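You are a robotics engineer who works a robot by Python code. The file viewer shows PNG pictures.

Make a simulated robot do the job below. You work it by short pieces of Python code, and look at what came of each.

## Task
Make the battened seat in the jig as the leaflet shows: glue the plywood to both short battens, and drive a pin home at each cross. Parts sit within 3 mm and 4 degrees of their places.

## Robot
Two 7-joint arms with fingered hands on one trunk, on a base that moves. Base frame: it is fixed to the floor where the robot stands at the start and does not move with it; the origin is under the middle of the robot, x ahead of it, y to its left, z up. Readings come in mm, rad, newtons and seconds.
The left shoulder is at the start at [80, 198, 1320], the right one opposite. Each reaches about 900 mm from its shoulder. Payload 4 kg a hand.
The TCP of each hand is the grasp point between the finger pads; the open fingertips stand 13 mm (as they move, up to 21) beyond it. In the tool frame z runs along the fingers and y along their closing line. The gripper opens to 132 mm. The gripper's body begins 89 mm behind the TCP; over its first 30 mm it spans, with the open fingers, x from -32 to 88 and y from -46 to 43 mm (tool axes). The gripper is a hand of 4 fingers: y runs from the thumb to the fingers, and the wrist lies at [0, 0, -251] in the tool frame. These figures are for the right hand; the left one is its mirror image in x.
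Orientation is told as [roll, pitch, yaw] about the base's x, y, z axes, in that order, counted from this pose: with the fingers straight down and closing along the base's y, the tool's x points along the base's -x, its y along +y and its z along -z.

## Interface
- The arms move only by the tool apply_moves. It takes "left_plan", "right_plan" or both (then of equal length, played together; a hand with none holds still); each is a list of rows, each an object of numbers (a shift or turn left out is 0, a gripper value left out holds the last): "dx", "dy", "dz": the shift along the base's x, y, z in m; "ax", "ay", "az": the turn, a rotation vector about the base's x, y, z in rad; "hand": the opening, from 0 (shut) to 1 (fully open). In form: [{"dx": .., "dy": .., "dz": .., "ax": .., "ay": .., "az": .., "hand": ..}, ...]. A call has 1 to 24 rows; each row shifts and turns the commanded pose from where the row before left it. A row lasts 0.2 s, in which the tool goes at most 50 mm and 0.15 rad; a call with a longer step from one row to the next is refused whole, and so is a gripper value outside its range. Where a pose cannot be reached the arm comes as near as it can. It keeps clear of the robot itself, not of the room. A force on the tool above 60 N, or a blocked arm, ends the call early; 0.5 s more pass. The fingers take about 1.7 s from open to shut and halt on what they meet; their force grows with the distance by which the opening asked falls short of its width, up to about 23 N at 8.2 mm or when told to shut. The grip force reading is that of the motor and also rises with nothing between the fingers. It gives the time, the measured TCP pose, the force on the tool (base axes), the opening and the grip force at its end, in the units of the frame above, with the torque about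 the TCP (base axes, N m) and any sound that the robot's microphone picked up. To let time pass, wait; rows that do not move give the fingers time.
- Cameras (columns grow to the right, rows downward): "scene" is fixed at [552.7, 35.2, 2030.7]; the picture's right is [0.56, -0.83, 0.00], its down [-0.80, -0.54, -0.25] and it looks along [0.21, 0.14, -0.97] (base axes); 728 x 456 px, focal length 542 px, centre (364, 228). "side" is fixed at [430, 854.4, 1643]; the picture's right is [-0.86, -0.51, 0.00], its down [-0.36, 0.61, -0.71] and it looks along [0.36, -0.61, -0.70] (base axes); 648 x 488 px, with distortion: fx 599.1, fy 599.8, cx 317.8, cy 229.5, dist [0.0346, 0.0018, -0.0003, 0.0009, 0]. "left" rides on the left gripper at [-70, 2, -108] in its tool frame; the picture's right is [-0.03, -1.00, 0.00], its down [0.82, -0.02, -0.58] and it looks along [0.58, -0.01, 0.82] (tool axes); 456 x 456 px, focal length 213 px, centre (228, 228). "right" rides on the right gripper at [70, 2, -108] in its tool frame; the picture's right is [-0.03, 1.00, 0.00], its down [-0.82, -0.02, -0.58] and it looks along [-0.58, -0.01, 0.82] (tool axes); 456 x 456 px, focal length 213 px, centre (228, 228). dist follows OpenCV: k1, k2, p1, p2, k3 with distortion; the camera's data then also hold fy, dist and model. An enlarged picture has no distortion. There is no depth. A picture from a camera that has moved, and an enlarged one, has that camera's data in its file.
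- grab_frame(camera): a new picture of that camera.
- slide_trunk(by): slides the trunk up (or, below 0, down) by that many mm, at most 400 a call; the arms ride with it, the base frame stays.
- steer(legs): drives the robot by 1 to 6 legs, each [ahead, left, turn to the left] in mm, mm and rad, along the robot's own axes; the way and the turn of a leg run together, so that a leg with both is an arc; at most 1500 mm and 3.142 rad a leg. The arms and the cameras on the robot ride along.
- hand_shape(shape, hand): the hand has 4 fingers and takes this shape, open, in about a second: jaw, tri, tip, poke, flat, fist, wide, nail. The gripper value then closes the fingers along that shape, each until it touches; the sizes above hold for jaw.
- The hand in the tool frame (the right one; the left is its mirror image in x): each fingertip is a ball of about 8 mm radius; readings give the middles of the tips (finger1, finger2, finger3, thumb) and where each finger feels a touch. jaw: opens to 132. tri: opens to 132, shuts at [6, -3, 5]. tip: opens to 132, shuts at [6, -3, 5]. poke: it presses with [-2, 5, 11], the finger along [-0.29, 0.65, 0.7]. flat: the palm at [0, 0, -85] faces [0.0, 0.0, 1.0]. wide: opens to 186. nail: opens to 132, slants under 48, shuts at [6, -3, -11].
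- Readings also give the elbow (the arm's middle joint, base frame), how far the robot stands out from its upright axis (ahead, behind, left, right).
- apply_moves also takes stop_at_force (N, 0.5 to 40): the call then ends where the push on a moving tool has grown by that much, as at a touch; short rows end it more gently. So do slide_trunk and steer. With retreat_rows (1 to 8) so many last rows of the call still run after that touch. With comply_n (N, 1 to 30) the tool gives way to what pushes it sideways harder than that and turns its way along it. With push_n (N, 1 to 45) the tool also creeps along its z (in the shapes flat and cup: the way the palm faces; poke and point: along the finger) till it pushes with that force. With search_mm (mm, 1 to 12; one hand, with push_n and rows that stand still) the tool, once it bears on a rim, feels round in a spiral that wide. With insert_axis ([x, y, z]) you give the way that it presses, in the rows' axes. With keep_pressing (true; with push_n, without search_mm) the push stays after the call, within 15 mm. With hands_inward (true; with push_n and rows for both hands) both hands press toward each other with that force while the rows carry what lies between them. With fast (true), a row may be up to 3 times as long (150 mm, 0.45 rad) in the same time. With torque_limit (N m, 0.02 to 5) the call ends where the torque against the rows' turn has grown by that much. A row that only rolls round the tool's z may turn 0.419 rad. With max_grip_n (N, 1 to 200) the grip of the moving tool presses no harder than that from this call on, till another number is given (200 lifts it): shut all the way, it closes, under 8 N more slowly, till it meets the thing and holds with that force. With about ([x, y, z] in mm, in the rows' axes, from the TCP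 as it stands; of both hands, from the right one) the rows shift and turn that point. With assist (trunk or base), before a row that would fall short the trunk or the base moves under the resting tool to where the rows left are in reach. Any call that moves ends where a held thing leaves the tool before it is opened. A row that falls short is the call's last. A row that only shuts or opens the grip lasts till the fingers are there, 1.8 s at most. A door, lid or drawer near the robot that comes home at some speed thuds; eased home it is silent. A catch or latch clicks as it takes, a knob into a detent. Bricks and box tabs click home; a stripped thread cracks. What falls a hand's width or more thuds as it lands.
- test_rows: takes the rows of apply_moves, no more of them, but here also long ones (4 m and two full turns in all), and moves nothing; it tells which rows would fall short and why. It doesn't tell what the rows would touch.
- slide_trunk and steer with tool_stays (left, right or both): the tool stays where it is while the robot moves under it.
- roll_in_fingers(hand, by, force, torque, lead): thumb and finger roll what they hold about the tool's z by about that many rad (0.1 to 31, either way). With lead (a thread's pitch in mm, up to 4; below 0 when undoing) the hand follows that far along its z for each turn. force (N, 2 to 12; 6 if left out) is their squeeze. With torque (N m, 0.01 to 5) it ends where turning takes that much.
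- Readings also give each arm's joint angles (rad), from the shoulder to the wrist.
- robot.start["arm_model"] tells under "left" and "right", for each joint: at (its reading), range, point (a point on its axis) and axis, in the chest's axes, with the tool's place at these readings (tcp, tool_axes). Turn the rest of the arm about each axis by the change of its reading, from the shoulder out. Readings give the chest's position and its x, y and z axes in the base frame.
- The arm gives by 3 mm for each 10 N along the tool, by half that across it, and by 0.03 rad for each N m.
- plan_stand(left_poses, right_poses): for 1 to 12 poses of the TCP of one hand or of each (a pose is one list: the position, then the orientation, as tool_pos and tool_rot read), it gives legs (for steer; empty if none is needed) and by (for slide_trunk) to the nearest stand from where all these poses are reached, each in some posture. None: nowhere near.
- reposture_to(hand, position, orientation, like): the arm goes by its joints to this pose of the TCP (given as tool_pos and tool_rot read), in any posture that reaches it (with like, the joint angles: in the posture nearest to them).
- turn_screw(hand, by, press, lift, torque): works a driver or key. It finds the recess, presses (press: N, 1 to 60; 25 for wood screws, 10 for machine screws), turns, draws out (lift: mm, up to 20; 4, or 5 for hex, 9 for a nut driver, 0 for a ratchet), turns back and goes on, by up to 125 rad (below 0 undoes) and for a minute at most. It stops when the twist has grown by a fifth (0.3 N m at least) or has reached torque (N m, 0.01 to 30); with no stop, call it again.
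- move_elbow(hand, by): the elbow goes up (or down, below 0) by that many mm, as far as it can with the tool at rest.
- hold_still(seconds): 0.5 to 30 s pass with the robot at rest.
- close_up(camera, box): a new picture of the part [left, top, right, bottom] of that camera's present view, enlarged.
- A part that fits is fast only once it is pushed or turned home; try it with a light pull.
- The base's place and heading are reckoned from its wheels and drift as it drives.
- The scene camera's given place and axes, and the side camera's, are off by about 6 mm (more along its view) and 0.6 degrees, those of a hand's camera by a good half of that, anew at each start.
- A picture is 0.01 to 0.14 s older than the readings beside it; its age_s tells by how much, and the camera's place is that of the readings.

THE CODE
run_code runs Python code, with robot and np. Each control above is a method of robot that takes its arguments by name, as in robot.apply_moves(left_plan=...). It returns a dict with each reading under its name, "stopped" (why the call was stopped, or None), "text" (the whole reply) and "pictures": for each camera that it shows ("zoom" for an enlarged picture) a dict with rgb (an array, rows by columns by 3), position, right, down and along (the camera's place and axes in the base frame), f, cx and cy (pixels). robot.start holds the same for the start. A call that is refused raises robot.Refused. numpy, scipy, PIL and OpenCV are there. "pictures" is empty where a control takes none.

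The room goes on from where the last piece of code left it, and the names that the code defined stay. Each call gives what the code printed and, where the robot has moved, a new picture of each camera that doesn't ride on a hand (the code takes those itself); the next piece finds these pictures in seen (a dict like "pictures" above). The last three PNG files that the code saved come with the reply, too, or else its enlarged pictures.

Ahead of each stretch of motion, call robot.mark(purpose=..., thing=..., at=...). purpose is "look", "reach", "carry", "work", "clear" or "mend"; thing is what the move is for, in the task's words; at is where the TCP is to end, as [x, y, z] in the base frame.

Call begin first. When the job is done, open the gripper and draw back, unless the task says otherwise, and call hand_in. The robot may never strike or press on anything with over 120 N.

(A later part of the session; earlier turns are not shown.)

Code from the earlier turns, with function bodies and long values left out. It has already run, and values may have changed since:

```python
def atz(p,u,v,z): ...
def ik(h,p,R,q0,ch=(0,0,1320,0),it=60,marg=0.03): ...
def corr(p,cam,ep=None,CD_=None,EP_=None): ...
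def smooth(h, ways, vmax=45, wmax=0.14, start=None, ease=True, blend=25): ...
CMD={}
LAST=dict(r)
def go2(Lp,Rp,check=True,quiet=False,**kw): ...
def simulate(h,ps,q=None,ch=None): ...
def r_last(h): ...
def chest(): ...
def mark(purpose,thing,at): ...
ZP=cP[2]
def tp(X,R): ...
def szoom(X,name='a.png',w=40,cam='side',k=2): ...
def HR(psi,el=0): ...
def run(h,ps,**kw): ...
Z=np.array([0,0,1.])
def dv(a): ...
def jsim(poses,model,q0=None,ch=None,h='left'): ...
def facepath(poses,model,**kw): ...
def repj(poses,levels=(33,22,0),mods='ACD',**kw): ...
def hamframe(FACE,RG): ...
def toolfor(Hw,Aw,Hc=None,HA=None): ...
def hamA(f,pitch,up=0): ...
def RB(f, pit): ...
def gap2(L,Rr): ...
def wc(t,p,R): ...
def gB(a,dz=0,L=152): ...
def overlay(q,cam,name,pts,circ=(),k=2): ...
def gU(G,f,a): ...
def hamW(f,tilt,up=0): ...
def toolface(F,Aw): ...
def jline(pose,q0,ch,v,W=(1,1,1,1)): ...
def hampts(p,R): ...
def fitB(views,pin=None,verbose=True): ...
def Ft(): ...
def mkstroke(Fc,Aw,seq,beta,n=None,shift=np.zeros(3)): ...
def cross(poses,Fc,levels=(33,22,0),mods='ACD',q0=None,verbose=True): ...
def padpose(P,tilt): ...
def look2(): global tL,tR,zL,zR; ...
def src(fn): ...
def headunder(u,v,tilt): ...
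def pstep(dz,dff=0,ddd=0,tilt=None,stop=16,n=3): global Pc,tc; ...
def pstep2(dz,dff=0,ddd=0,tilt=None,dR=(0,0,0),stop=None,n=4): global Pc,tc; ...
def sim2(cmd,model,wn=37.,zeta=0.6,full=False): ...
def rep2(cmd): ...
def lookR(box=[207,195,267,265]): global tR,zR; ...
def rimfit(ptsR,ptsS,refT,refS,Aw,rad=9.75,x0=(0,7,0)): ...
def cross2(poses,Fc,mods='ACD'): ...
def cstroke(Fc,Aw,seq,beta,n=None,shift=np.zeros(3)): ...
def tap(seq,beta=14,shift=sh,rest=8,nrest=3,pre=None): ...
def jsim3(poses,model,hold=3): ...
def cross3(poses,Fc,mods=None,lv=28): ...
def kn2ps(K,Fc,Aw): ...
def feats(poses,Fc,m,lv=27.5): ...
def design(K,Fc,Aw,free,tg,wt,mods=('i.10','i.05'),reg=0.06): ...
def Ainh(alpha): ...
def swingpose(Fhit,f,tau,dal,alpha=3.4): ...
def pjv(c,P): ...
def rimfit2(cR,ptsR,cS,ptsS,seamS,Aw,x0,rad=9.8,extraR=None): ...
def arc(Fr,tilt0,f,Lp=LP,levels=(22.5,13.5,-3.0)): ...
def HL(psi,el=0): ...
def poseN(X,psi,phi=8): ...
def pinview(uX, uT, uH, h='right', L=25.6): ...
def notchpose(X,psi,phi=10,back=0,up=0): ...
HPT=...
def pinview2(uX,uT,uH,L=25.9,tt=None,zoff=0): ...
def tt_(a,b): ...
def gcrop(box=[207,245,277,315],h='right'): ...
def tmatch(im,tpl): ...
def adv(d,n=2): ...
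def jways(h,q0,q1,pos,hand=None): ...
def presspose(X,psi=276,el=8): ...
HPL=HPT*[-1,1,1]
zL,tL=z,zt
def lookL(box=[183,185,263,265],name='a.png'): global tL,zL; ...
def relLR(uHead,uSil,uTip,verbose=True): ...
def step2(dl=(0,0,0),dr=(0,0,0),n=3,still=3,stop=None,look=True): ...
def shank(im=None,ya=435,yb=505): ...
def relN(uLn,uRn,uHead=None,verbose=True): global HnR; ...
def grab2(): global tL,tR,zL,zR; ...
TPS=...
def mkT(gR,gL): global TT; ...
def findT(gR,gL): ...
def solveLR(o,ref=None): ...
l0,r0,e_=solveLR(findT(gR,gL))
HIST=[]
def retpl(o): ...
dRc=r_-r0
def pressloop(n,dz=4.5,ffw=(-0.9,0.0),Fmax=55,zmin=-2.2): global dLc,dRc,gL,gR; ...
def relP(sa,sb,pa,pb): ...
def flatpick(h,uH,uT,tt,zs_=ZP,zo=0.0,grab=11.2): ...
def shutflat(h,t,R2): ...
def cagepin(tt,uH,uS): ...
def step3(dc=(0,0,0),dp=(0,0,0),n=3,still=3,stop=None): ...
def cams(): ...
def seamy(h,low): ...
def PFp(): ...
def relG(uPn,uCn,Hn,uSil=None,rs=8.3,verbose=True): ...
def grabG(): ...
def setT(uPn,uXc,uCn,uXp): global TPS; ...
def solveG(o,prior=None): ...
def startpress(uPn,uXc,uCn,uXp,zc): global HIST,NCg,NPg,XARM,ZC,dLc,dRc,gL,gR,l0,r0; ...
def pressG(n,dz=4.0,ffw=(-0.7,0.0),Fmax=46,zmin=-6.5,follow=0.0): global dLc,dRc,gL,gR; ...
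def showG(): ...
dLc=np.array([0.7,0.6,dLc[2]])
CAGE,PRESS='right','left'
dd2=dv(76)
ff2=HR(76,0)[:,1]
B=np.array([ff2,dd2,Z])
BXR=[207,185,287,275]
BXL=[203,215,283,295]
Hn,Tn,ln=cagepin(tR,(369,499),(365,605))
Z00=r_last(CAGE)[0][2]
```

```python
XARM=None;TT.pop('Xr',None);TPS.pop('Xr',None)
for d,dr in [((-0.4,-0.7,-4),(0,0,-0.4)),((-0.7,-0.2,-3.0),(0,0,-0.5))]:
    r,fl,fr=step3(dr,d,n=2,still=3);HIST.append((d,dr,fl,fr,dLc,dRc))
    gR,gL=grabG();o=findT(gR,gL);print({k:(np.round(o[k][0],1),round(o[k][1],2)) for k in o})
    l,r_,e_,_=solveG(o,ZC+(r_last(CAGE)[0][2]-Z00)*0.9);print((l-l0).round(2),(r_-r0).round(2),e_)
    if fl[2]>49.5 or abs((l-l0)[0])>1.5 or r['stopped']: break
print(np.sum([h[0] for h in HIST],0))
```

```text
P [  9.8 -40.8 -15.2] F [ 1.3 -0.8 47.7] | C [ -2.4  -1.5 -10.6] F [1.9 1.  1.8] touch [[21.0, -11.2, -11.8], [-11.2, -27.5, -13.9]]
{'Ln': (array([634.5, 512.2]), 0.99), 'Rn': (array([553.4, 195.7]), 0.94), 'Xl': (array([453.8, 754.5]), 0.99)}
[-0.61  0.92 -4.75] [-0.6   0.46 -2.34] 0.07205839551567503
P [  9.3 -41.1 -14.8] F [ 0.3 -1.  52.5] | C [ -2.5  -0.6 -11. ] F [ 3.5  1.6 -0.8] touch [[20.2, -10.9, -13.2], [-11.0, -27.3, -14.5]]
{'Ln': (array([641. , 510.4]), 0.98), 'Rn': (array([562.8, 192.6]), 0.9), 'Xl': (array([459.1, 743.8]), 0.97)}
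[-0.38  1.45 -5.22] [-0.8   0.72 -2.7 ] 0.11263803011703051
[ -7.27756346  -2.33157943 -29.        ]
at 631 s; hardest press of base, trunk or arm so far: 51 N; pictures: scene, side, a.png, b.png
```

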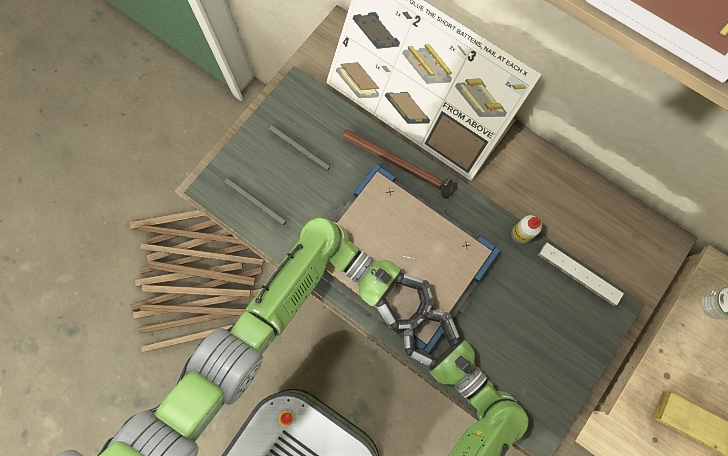

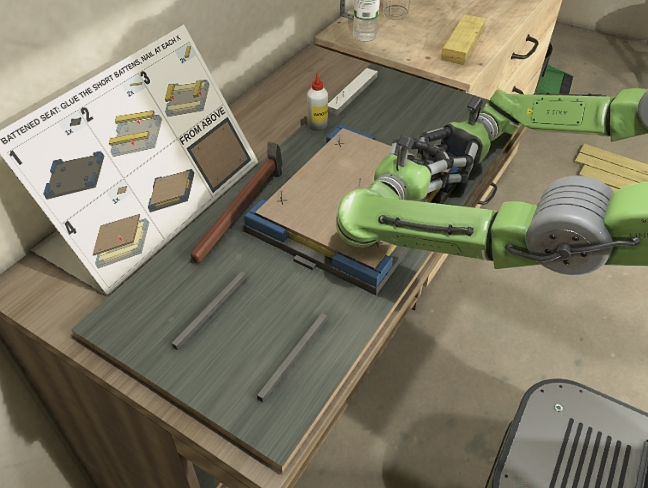

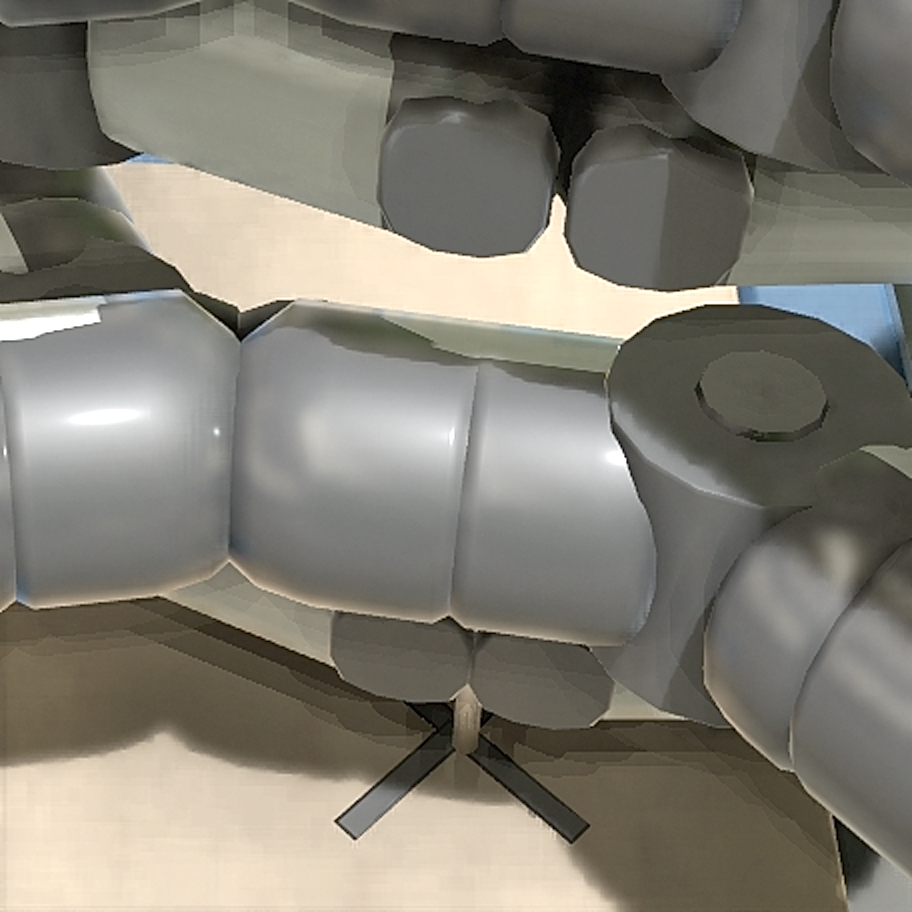

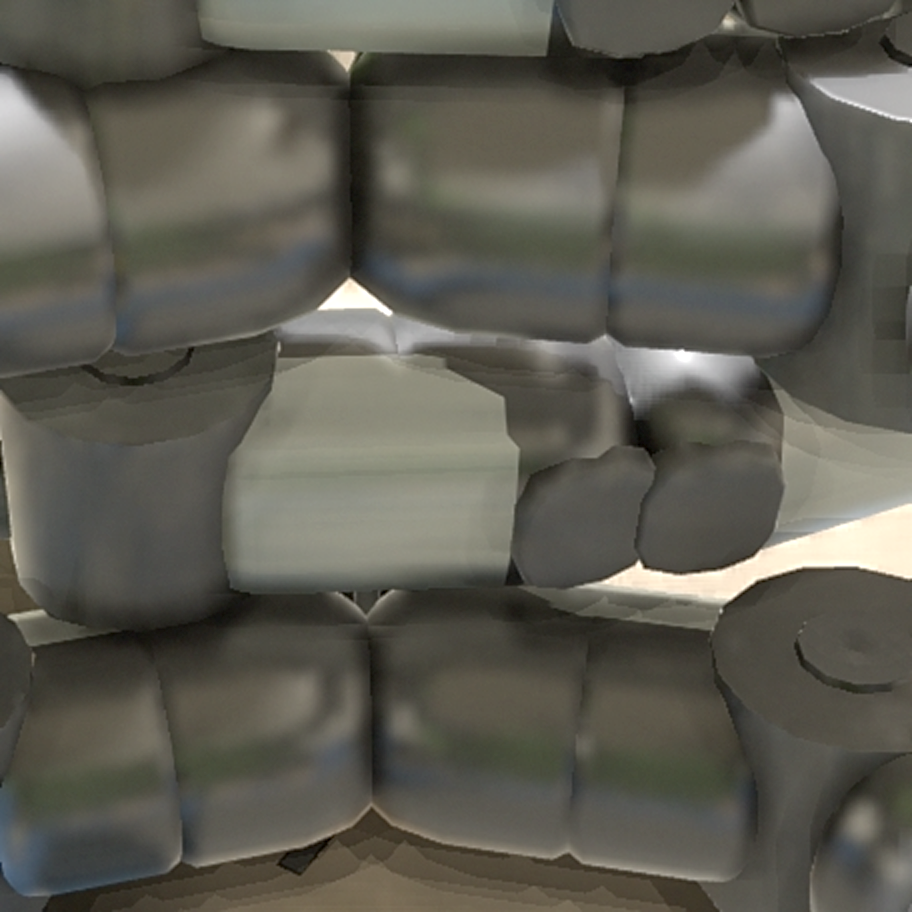

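```python
pl,Rl=CMD['left'];pr_,Rr=CMD['right']
un=np.array([6.8,2.0,26.8])@B
Lp=[(pl,Rl,0.0)]*2+[(pl+un*u,Rl,0.0) for u in(.15,.4,.65,.85,1)]+[(pl+un-d*dv(267)+[0,0,h],Rl,0.0) for d,h in((4,.5),(14,2),(28,6),(38,10),(42,12))]
Rp=[(pr_+[0,0,1]+0.5*ff2,Rr,0.05)]*2+[(pr_+[0,0,1.5]+0.5*ff2,Rr,0.05) for u in(.2,.4,.6,.8,1)]+[(pr_+[0,0,2+h]+0.5*ff2-d*dd2,Rr,0.05) for d,h in((3,0),(9,1),(16,2),(20,3),(21,3))]
mark('clear','pin',Rp[-1][0])
r=go2(Lp,Rp,check=False)
lookR([207,175,267,245]);zs=szoom(np.array([790,82,914.]),'a.png',w=50,cam='scene')
```

```text
t 634.0 stopped: None
  left [704.8, 29.6, 970.0] [ -0.6 -81.9 -92. ] F [-0.4, -1.0, -0.4] T [0.01, 0.01, 0.01] gap 0.0 grip 11.0 q [0.119, 0.267, 0.674, 0.389, 2.114, -2.108, 0.456]
  right [688.8, -13.4, 946.9] [-84.5  89.8 171.5] F [-0.1, -0.5, -0.3] T [0.01, -0.01, -0.01] gap 6.6 grip 0.1 q [0.204, -0.096, 0.833, 0.51, 2.171, -1.847, 0.26]
  >> left joints allow a turn about the tool's z of: [3.491, -2.618] | right joints allow a turn about the tool's z of: [2.793, -3.316] | hardest press of base, trunk or arm so far: 51 N | stops so far: 2
   left read-cmd [ 0.7  2.  -3.1] meanF None touch None
   right read-cmd [ 3.  -3.1 -0.2] meanF None touch None
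at 634 s; hardest press of base, trunk or arm so far: 51 N; pictures: scene, side, b.png, a.png
```

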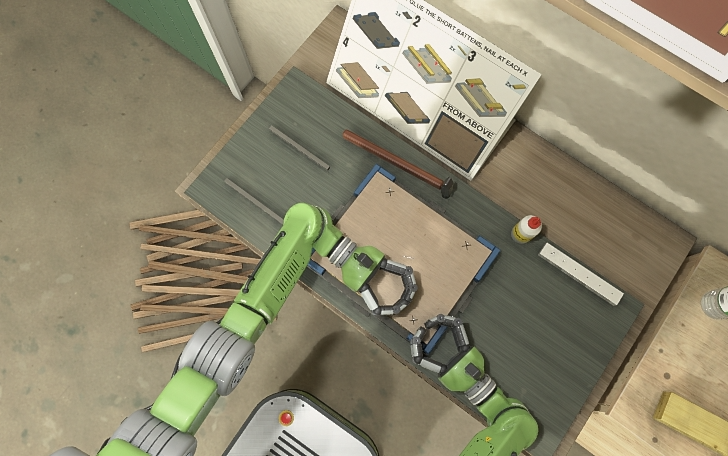

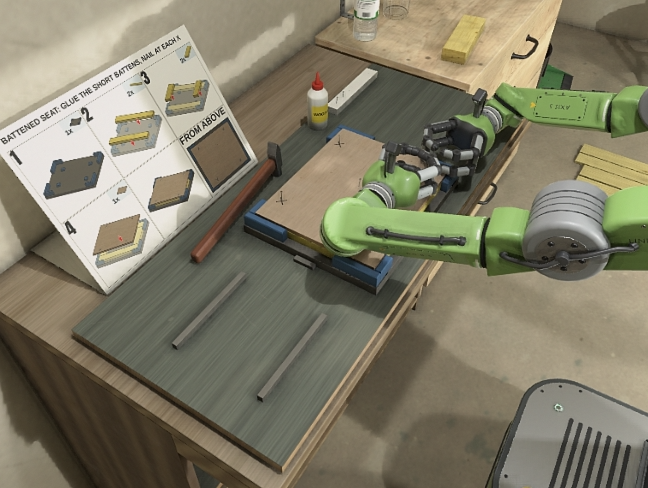

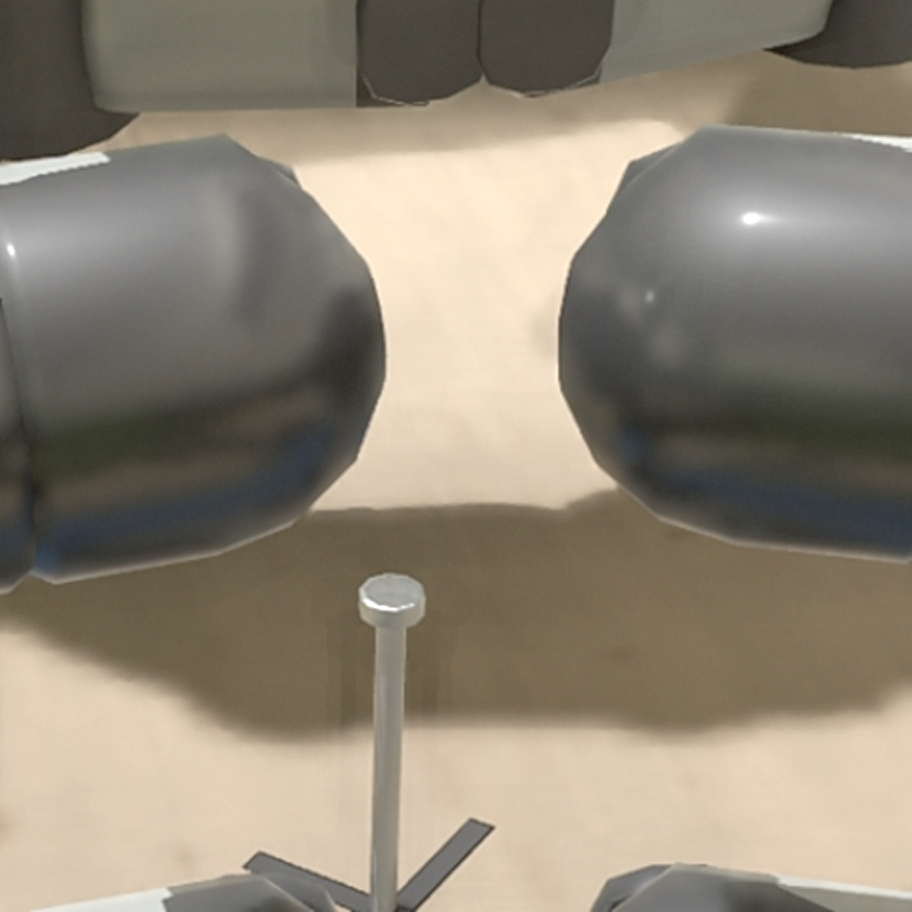

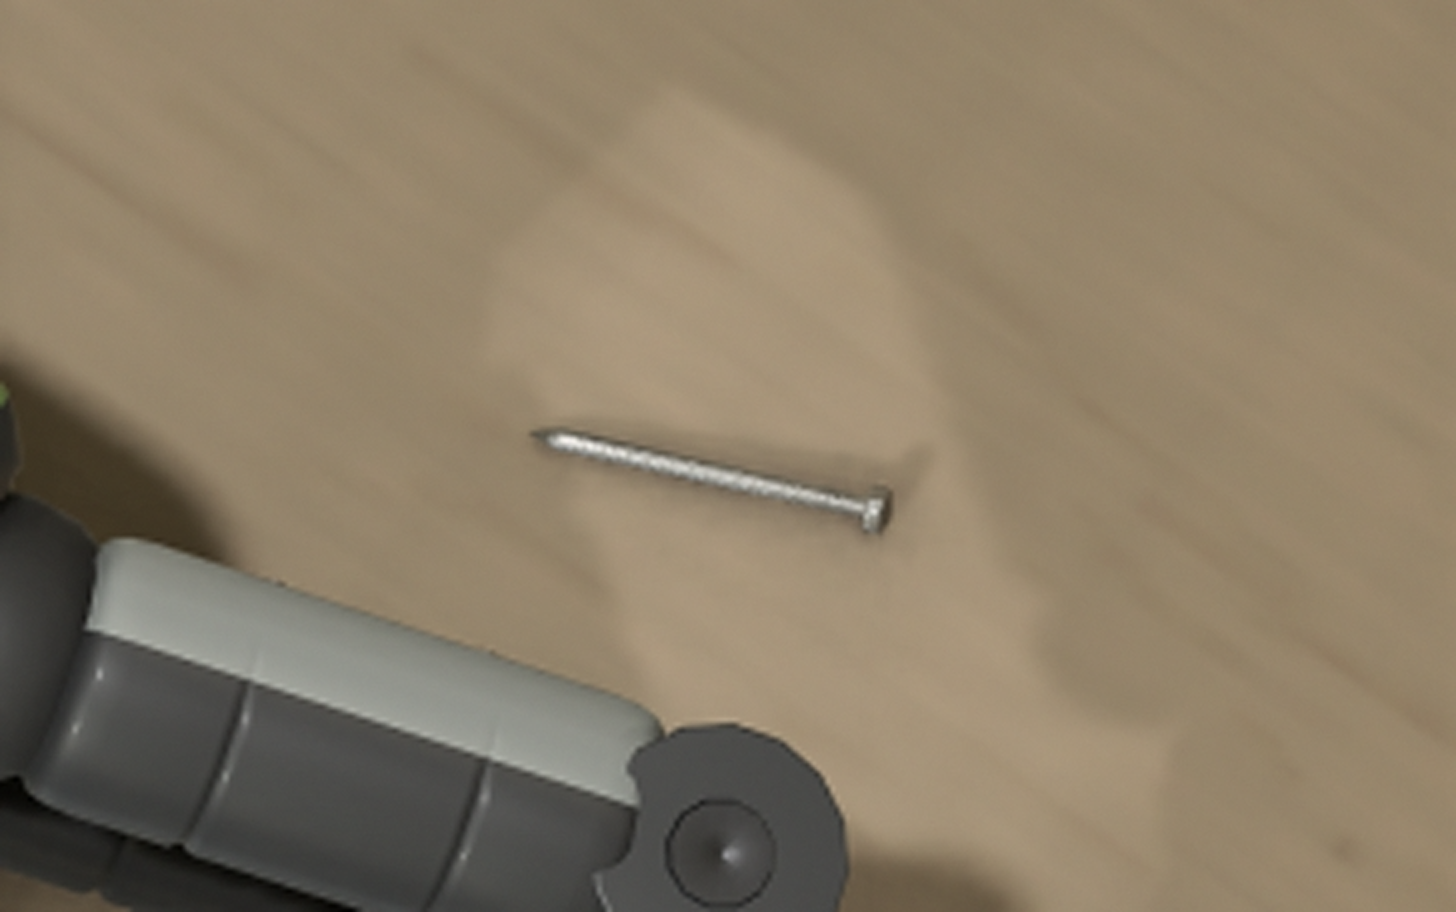

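```python
c1=corr(zs,'scene');Hd=atz(c1,884/2,512/2,ZP+1.7);Sh=atz(c1,530/2,434/2,ZP+0.3);u_=(Hd-Sh)*[1,1,0];u_/=np.linalg.norm(u_)
hd_=np.degrees(np.arctan2(u_[1],u_[0]))%360;print(Hd.round(1),hd_)
PINS=np.array([[879.2,-5,936],[887.2,194.4,936],[684.5,2.5,936]])
pr_,Rr=CMD['right'];pl,Rl=CMD['left'];ch=chest()
Rf=HR(90,8);pw=np.array([690,-30,1000.])
Rp=smooth('right',[(pr_+[-1,-8,25],Rr,0.03,18),(pw,Rf,0.0)],vmax=20);Qr,E,M=simulate('right',Rp);print(len(Rp),Qr[-1].round(2),E.max().round(1),M.min().round())
Rk=HL(hd_,90);offLv=np.array([3.0,0.5,0]);pk=Hd+7.0*u_+offLv;pk[2]=ZP+14
q0=np.array(LAST['left_joint angles']);q1,e1,_=ik('left',pk+[0,0,15],Rk,[-0.26,0.7,0.5,0.5,0.7,-2.0,1.3],ch);print(q1.round(2),e1)
pos=[(712,52,978),(728,70,980),(748,78,976),(768,78,968),(786,72,956),pk+[0,0,15]]
wL=jways('left',q0,q1,pos,0.09);wL[-1]=(pk+[0,0,15],Rk,0.09);wL.append((pk,Rk,0.09,12))
Lp=smooth('left',wL,vmax=35);Ql,E,M=simulate('left',Lp);print(len(Lp),Ql[-1].round(2),E.max().round(1),M.min().round(),[(p+HPL@R.T)[:,2].min().round() for p,R,_ in Lp[::2]])
print('pins',min(np.linalg.norm((p+HPL@R.T)[:,None]-PINS[None],axis=2).min() for p,R,_ in Lp),min(np.linalg.norm((p+HPT@R.T)[:,None]-PINS[None],axis=2).min() for p,R,_ in Rp))
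gaps=[np.linalg.norm((a[0]+HPL@a[1].T)[:,None]-(Rp[min(i,len(Rp)-1)][0]+HPT@Rp[min(i,len(Rp)-1)][1].T)[None],axis=2).min().round() for i,a in enumerate(Lp)];print(gaps)
assert min(gaps[2:])>45 and E.max()<2
mark('reach','pin',pk)
r=go2(Lp,Rp,max_grip_n=11)
lookL([168,180,288,300],'b.png')
```

```text
[792.7  70.4 915.2] 290.9656158989646
5 [ 0.22  0.08  0.91  0.43  2.16 -2.18  0.58] 0.0 88.0
[-0.26  0.74  0.48  0.45  0.69 -2.06  1.31] 0.009194434119782078
14 [-0.26  0.75  0.46  0.42  0.66 -1.99  1.28] 0.0 165.0 [np.float64(959.0), np.float64(965.0), np.float64(969.0), np.float64(969.0), np.float64(967.0), np.float64(960.0), np.float64(944.0)]
pins 52.32161254038811 29.559519611194602
[np.float64(73.0), np.float64(87.0), np.float64(100.0), np.float64(109.0), np.float64(115.0), np.float64(117.0), np.float64(117.0), np.float64(116.0), np.float64(115.0), np.float64(107.0), np.float64(100.0), np.float64(96.0), np.float64(91.0), np.float64(91.0)]
t 637.9 stopped: None
  left [801.5, 69.5, 925.5] [  0.2   0.2 -69.3] F [0.1, 0.7, 0.4] T [-0.01, -0.01, 0.01] gap 11.0 grip 0.0 q [-0.262, 0.717, 0.517, 0.393, 0.649, -1.981, 1.269]
  right [694.5, -28.3, 999.3] [  0.2  82.2 -90. ] F [-0.4, 0.2, 0.8] T [0.0, -0.02, 0.02] gap 0.0 grip 11.4 q [0.218, 0.075, 0.911, 0.436, 2.168, -2.182, 0.583]
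  >> left joints allow a turn about the tool's z of: [4.363, -1.745] | right joints allow a turn about the tool's z of: [2.443, -3.84] | hardest press of base, trunk or arm so far: 51 N | stops so far: 2
   left read-cmd [ 0.5  1.8 -2. ] meanF None touch None
   right read-cmd [ 1.9 -1.8 -0.7] meanF None touch None
at 638 s; hardest press of base, trunk or arm so far: 51 N; pictures: scene, side, b.png
```

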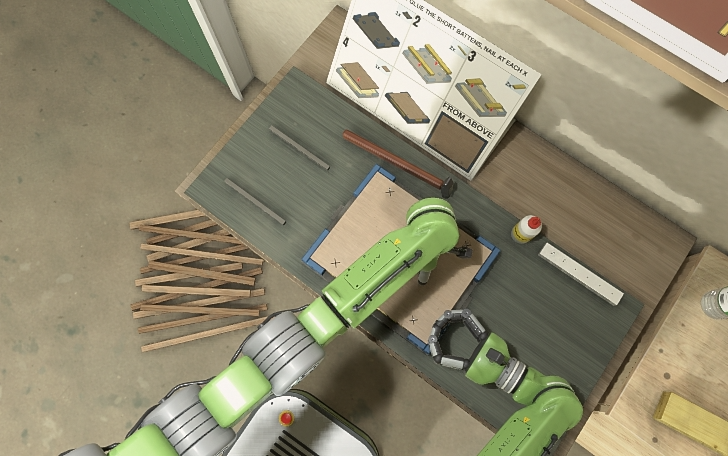

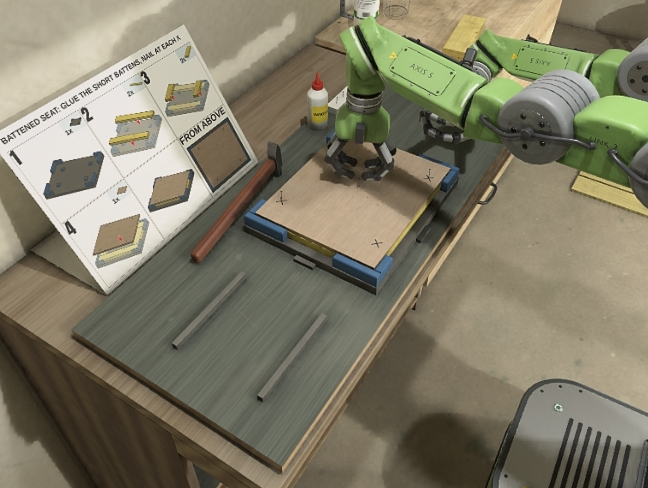

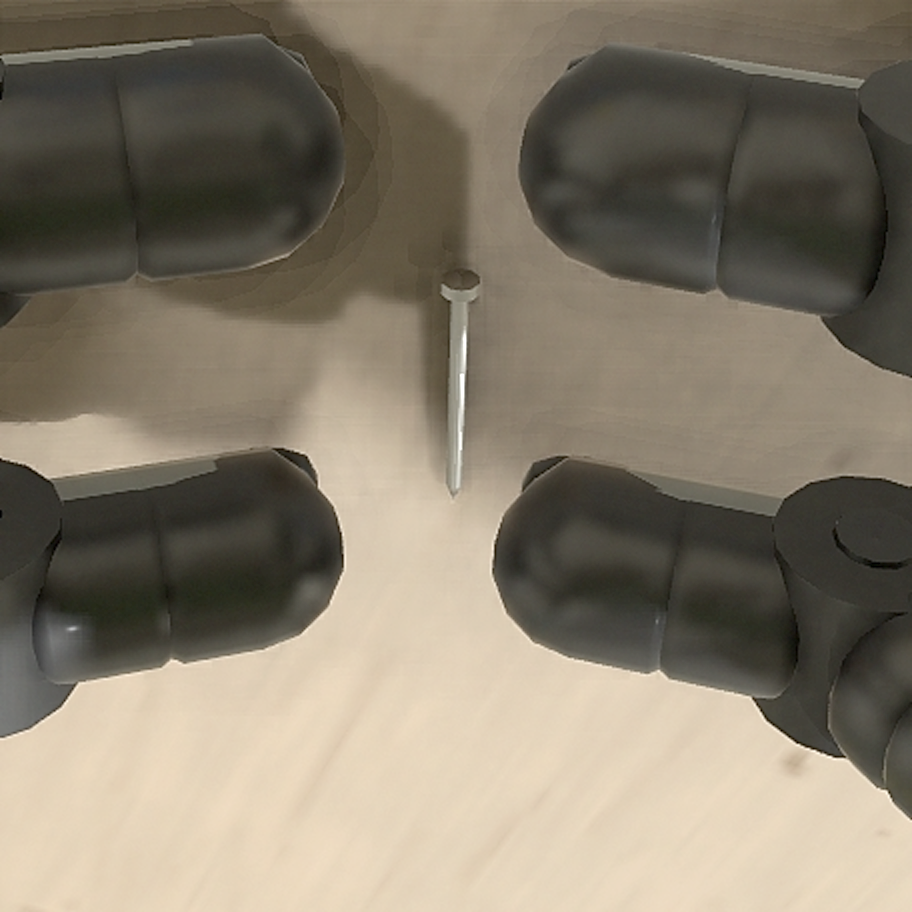

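```python
for zo in(-1,0,1): t_,R2=flatpick('left',(460,280),(453,498),tL,zo=zo,grab=10.6)
t_,R2=flatpick('left',(460,280),(453,498),tL,zo=-0.5,grab=10.6)
mark('reach','pin',t_)
shutflat('left',t_,R2)
lookL([188,210,258,280],'b.png')
```

```text
head [ 6.2 -2.3  9.3] tip [32.4 -2.4 10.7] len 26.3 shift [-1.25 -2.66  0.  ] angle -0.2
head [ 6.8 -2.3 10.3] tip [33.3 -2.4 11.7] len 26.5 shift [-0.61 -2.68  0.  ] angle -0.2
head [ 7.4 -2.4 11.3] tip [34.1 -2.5 12.7] len 26.7 shift [ 0.02 -2.71  0.  ] angle -0.2
head [ 6.5 -2.3  9.8] tip [32.9 -2.4 11.2] len 26.4 shift [-0.93 -2.67  0.  ] angle -0.2
t 641.5 stopped: None
  left [798.8, 67.5, 911.2] [  0.2   0.1 -69.1] F [-0.6, 1.7, 2.6] T [0.03, 0.04, 0.0] gap 0.3 grip 4.8 q [-0.265, 0.712, 0.489, 0.396, 0.627, -1.939, 1.251]
  >> left joints allow a turn about the tool's z of: [4.363, -1.745] | hardest press of base, trunk or arm so far: 51 N | stops so far: 2
911.7 [[-17.8, 4.8, -11.2], [18.0, 6.2, -10.9], [17.6, -5.3, -10.0], [-18.0, -7.0, -10.3]] None
at 641 s; hardest press of base, trunk or arm so far: 51 N; pictures: scene, side, b.png
```

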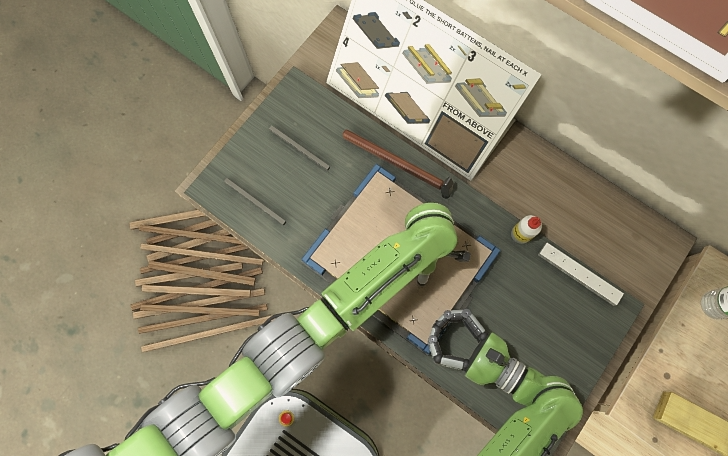

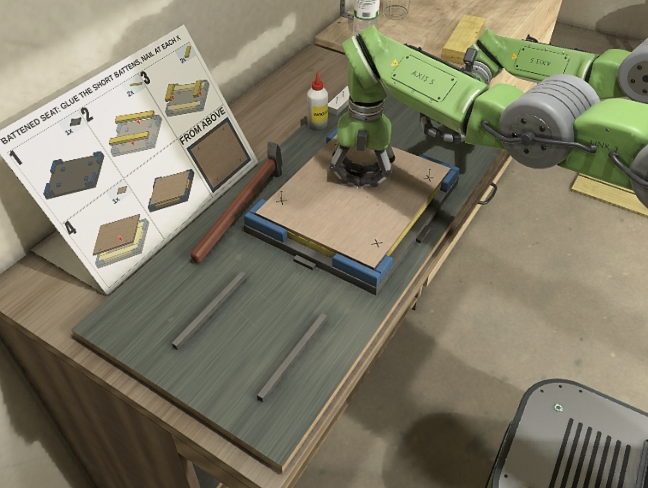

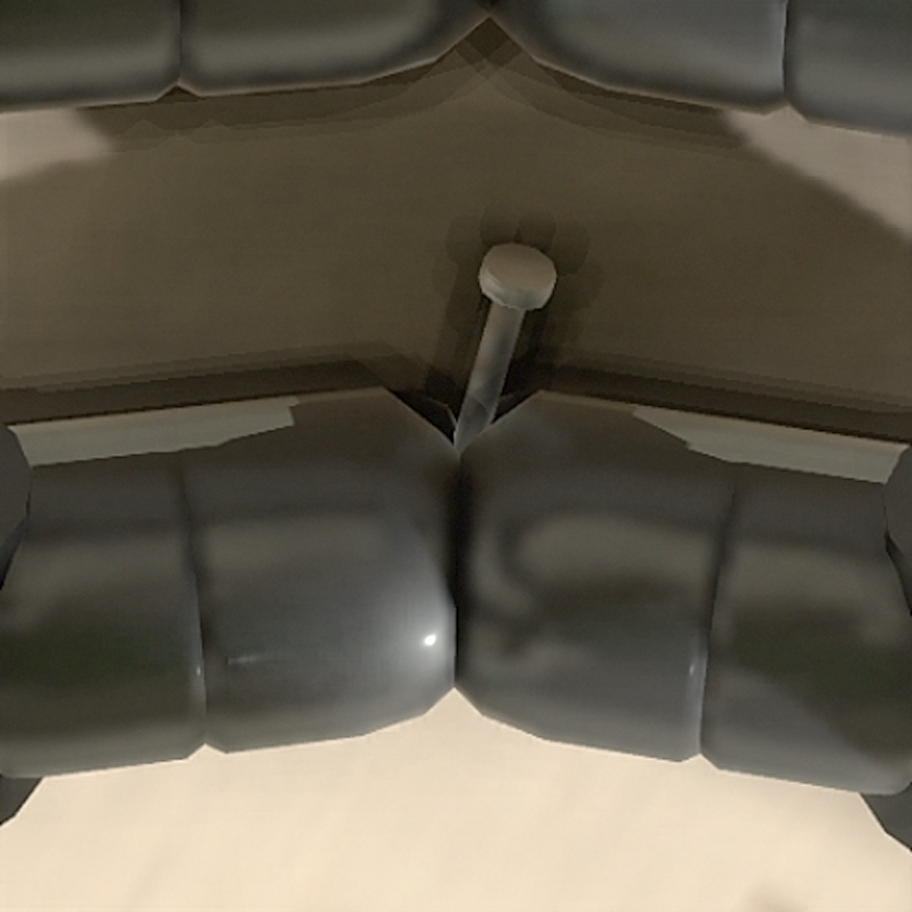

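```python
pl,Rl=CMD['left'];mark('carry','pin',pl+[0,0,12])
r=run('left',[(pl+[0,0,d],Rl,0.0) for d in(2,5,9,12)],max_grip_n=11)
lookL([188,210,258,280],'b.png')
```

```text
t 642.6 stopped: None
  left [797.9, 66.9, 921.0] [  0.2   0.1 -69.2] F [-0.1, 1.0, -0.2] T [0.02, 0.0, 0.02] gap 0.3 grip 5.1 q [-0.265, 0.695, 0.532, 0.396, 0.646, -1.977, 1.271]
  >> left joints allow a turn about the tool's z of: [4.363, -1.745] | hardest press of base, trunk or arm so far: 51 N | stops so far: 2
 tips [[-17.8, 4.8, -11.2], [18.0, 6.2, -10.9], [17.6, -5.3, -10.0], [-18.0, -7.0, -10.3]] touch None meanF None
at 643 s; hardest press of base, trunk or arm so far: 51 N; pictures: scene, side, b.png
```

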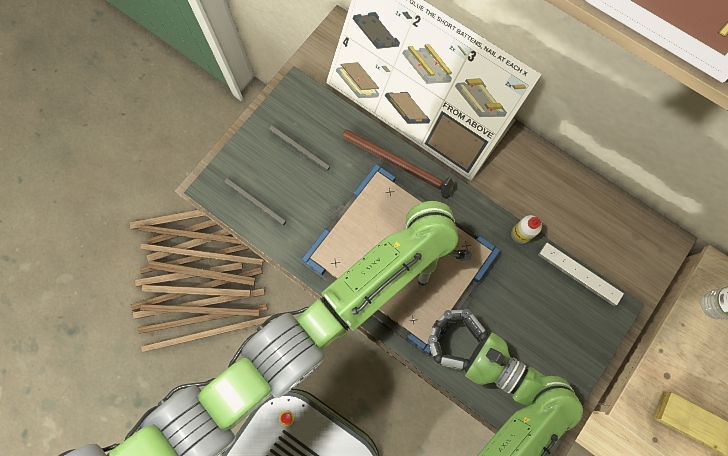

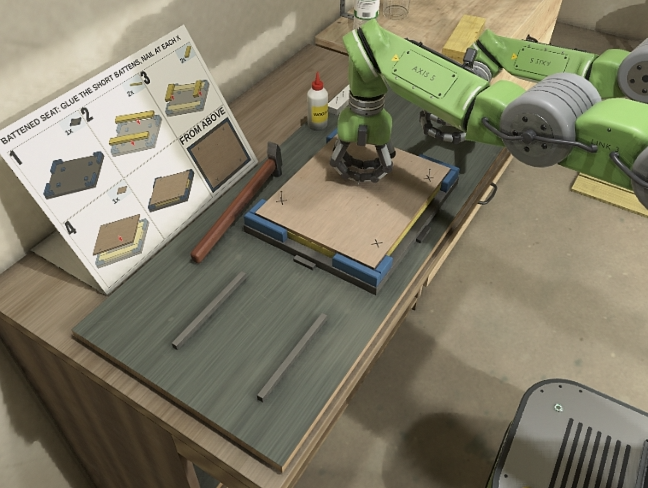

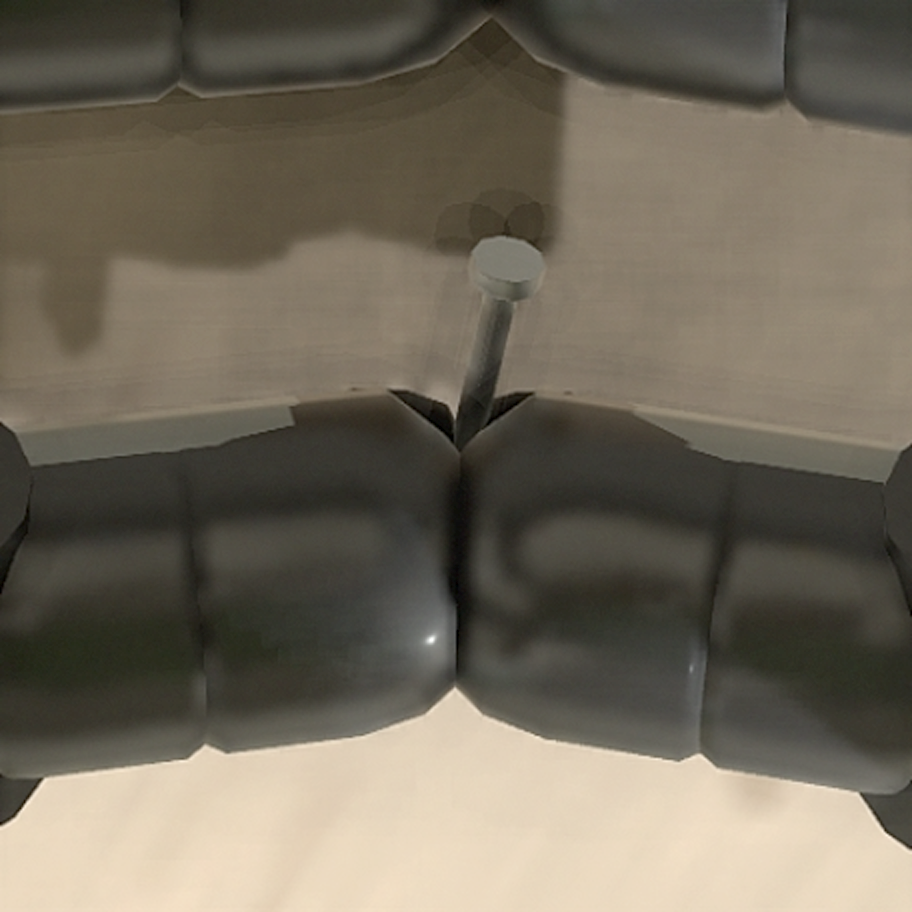

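```python
CAGE,PRESS='left','right';dd2=dv(283);ff2=HL(283,0)[:,1];B=np.array([ff2,dd2,Z])
Hn,Tn,ln=cagepin(tL,(507,260),(472,430))
ch=chest();pl,Rl=CMD['left'];pr_,Rr=CMD['right'];XNL=np.array([693.3,202.0,ZP])
oL=np.array([1.0,-1.0,1.5])
Rb=HL(283,0);pb=XNL+[0,0,7]-Rb@Tn+oL;q0=np.array(LAST['left_joint angles']);q1,e1,_=ik('left',pb,Rb,[0.49,0.46,0.4,0.3,2.27,-2.26,0.33],ch);print(q1.round(2))
pos=[(785,85,942),(766,108,956),(746,135,964),(726,162,968),(708,184,966),pb]
wL=jways('left',q0,q1,pos,0.0);wL[-1]=(pb,Rb,0.0)
Lp=smooth('left',wL,vmax=25);Ql,E,M=simulate('left',Lp);print(len(Lp),Ql[-1].round(2),E.max().round(1),M.min().round(),[(p+HPL[:-4]@R.T)[:,2].min().round() for p,R,_ in Lp[::2]])
Rf=HR(90,8);pf=XNL+[0,0,33.7]-Rf@PFp();ph=pf-42*dv(90)+[-2,2,13]
Rp=smooth('right',[(np.array([696,90,995.]),Rf,0.0),(ph,Rf,0.0,25)],vmax=35);Rp=[(pr_,Rr,0.0)]*(len(Lp)-len(Rp)+1)+Rp
Qr,E,M=simulate('right',Rp);print(len(Rp),Qr[-1].round(2),E.max().round(1),M.min().round())
gp=[np.linalg.norm((a[0]+HPL@a[1].T)[:,None]-(b[0]+HPT@b[1].T)[None],axis=2).min().round() for a,b in zip(Lp,Rp)];print('gap',gp[::2])
print('pins',min(np.linalg.norm((p+HPL@R.T)[:,None]-PINS[None],axis=2).min() for p,R,_ in Lp),min(np.linalg.norm((p+HPT@R.T)[:,None]-PINS[None],axis=2).min() for p,R,_ in Rp))
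assert min(gp)>35
mark('carry','pin',pb)
r=go2(Lp+[Lp[-1]],Rp);P00={h:r_last(h)[0] for h in('left','right')}
lookL([188,200,258,285],'a.png');lookR([177,160,287,280])
```

```text
head [ 7.35 -1.3  -4.  ] tip [33.31  2.3  -4.  ] lean toward +y -7.9
[ 0.5   0.31  0.54  0.32  2.31 -2.32  0.45]
14 [ 0.5   0.33  0.64  0.14  2.29 -2.31  0.37] 0.0 153.0 [np.float64(938.0), np.float64(950.0), np.float64(954.0), np.float64(954.0), np.float64(952.0), np.float64(948.0), np.float64(935.0)]
15 [-0.22  0.24  0.69  0.42  1.94 -1.56  0.27] 0.0 125.0
gap [np.float64(99.0), np.float64(126.0), np.float64(153.0), np.float64(167.0), np.float64(133.0), np.float64(100.0), np.float64(72.0)]
pins 87.46295347802617 44.066121157569626
t 646.8 stopped: None
  left [695.5, 199.2, 954.4] [-62.  -89.8 -14.7] F [0.1, 0.2, -0.5] T [0.01, 0.0, 0.03] gap 0.3 grip 10.9 q [0.501, 0.251, 0.632, 0.312, 2.311, -2.309, 0.459]
  right [708.6, 180.1, 974.8] [  0.3  82.1 -89.9] F [0.5, -1.0, -0.1] T [-0.03, 0.0, -0.01] gap 0.0 grip 10.7 q [-0.215, 0.225, 0.724, 0.407, 1.948, -1.574, 0.274]
  >> left joints allow a turn about the tool's z of: [3.491, -2.618] | right joints allow a turn about the tool's z of: [2.793, -3.316] | hardest press of base, trunk or arm so far: 51 N | stops so far: 2
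   left read-cmd [-0.4 -0.9 -0.9] meanF None touch None
   right read-cmd [ 1.9 -0.7 -1.4] meanF None touch None
at 647 s; hardest press of base, trunk or arm so far: 51 N; pictures: scene, side, a.png, b.png
```

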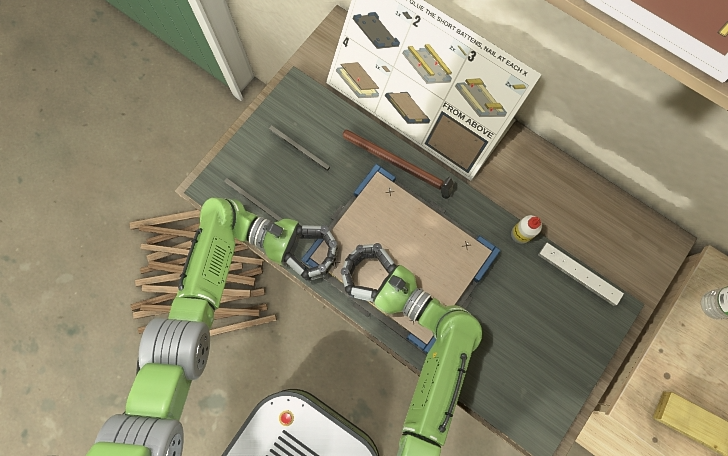

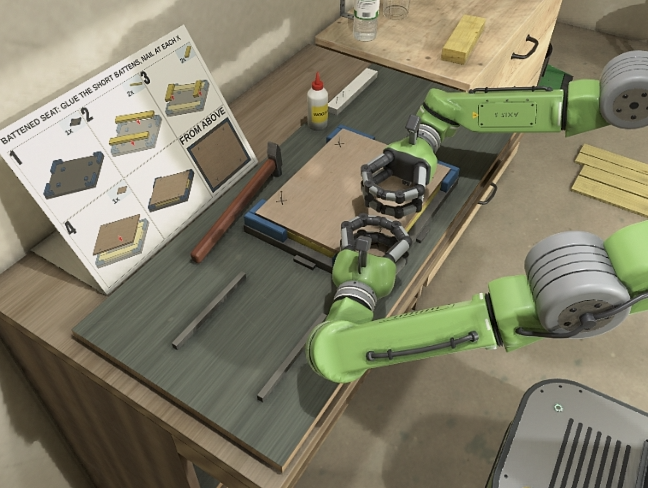

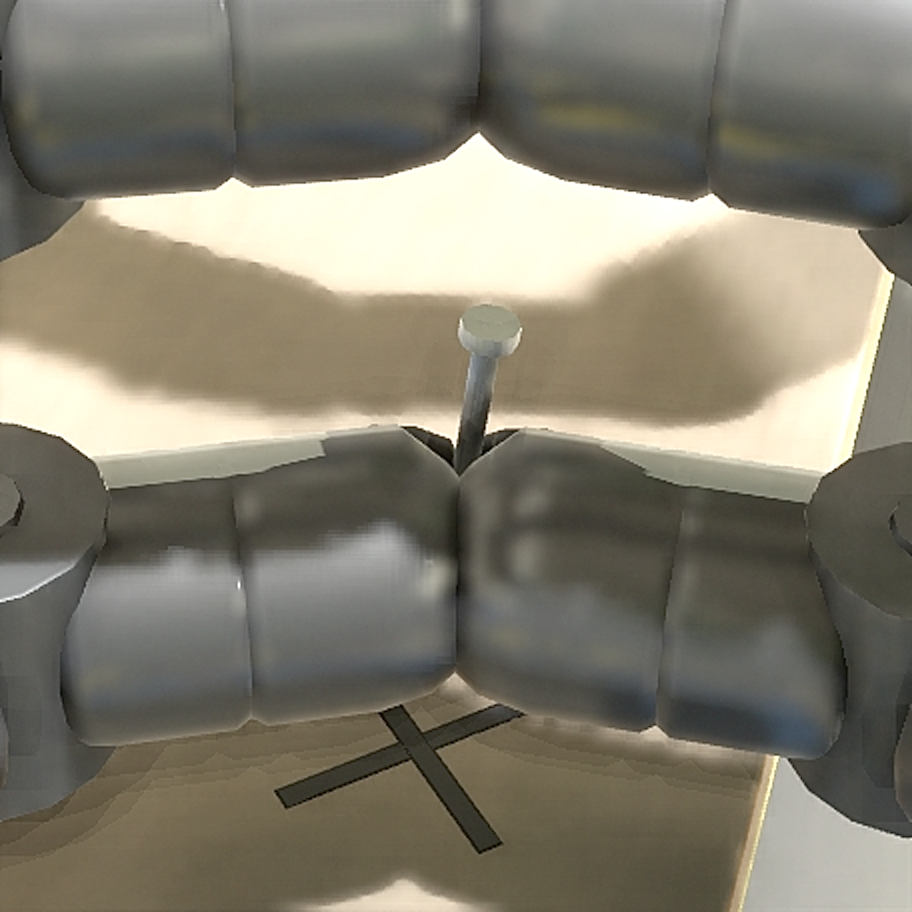

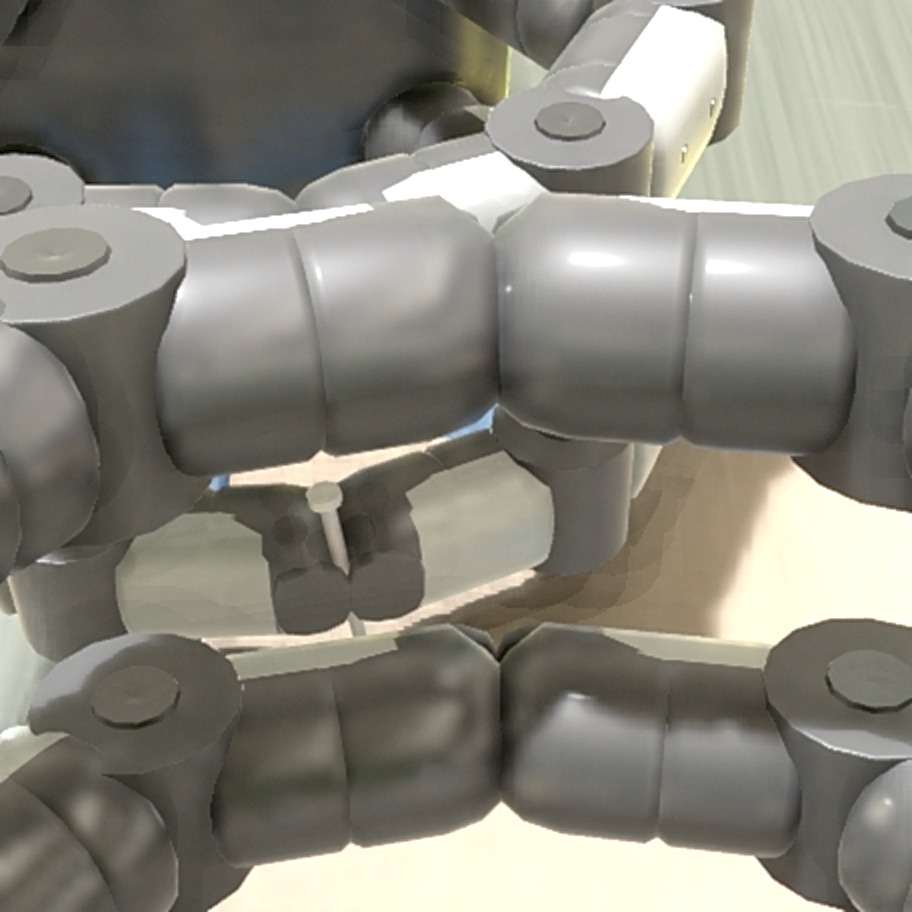

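```python
Hn,Tn,ln=cagepin(tL,(490,323),(467,460))
plr,Rlr=r_last('left');X_=atz(wc(tL,plr,Rlr),417/2,745/2,ZP);v=B@(X_-(plr+Rlr@Tn));print(X_.round(1),v.round(2))
prr,Rrr=r_last('right');w=B@(prr+Rrr@PFp()-(X_+[0,0,26.2]));print('PF-head by readings',w.round(1))
mark('carry','pin',CMD['left'][0]+v@B)
step3((v[0]-0.3,v[1],v[2]+1.5),(-w[0]*0.5,-(w[1]-19)*0.6,-(w[2]-12)*0.6),n=3,still=0)
step3((0,0,-2.6),(-w[0]*0.3,-(w[1]-19)*0.4,-(w[2]-12)*0.4),n=2,still=3)
lookL([183,185,263,275],'a.png');lookR([177,190,277,300])
```

```text
head [ 7.49 -0.85 -4.  ] tip [33.53  2.02 -4.  ] lean toward +y -6.3
[694.1 201.7 913.5] [ 1.06 -1.46 -7.37]
PF-head by readings [-10.1  39.1  19. ]
P [  4.6 -10.1  -3.4] F [ 0.7 -0.1  1.3] | C [-1.5 -1.2 -4.4] F [-0.1  0.5 -0.7] touch []
P [  7.7 -19.4  -7. ] F [ 0.   0.1 -0.5] | C [ 0.6  0.  -8. ] F [-0.3  0.1 -0.1] touch []
at 649 s; hardest press of base, trunk or arm so far: 51 N; pictures: scene, side, a.png, b.png
```

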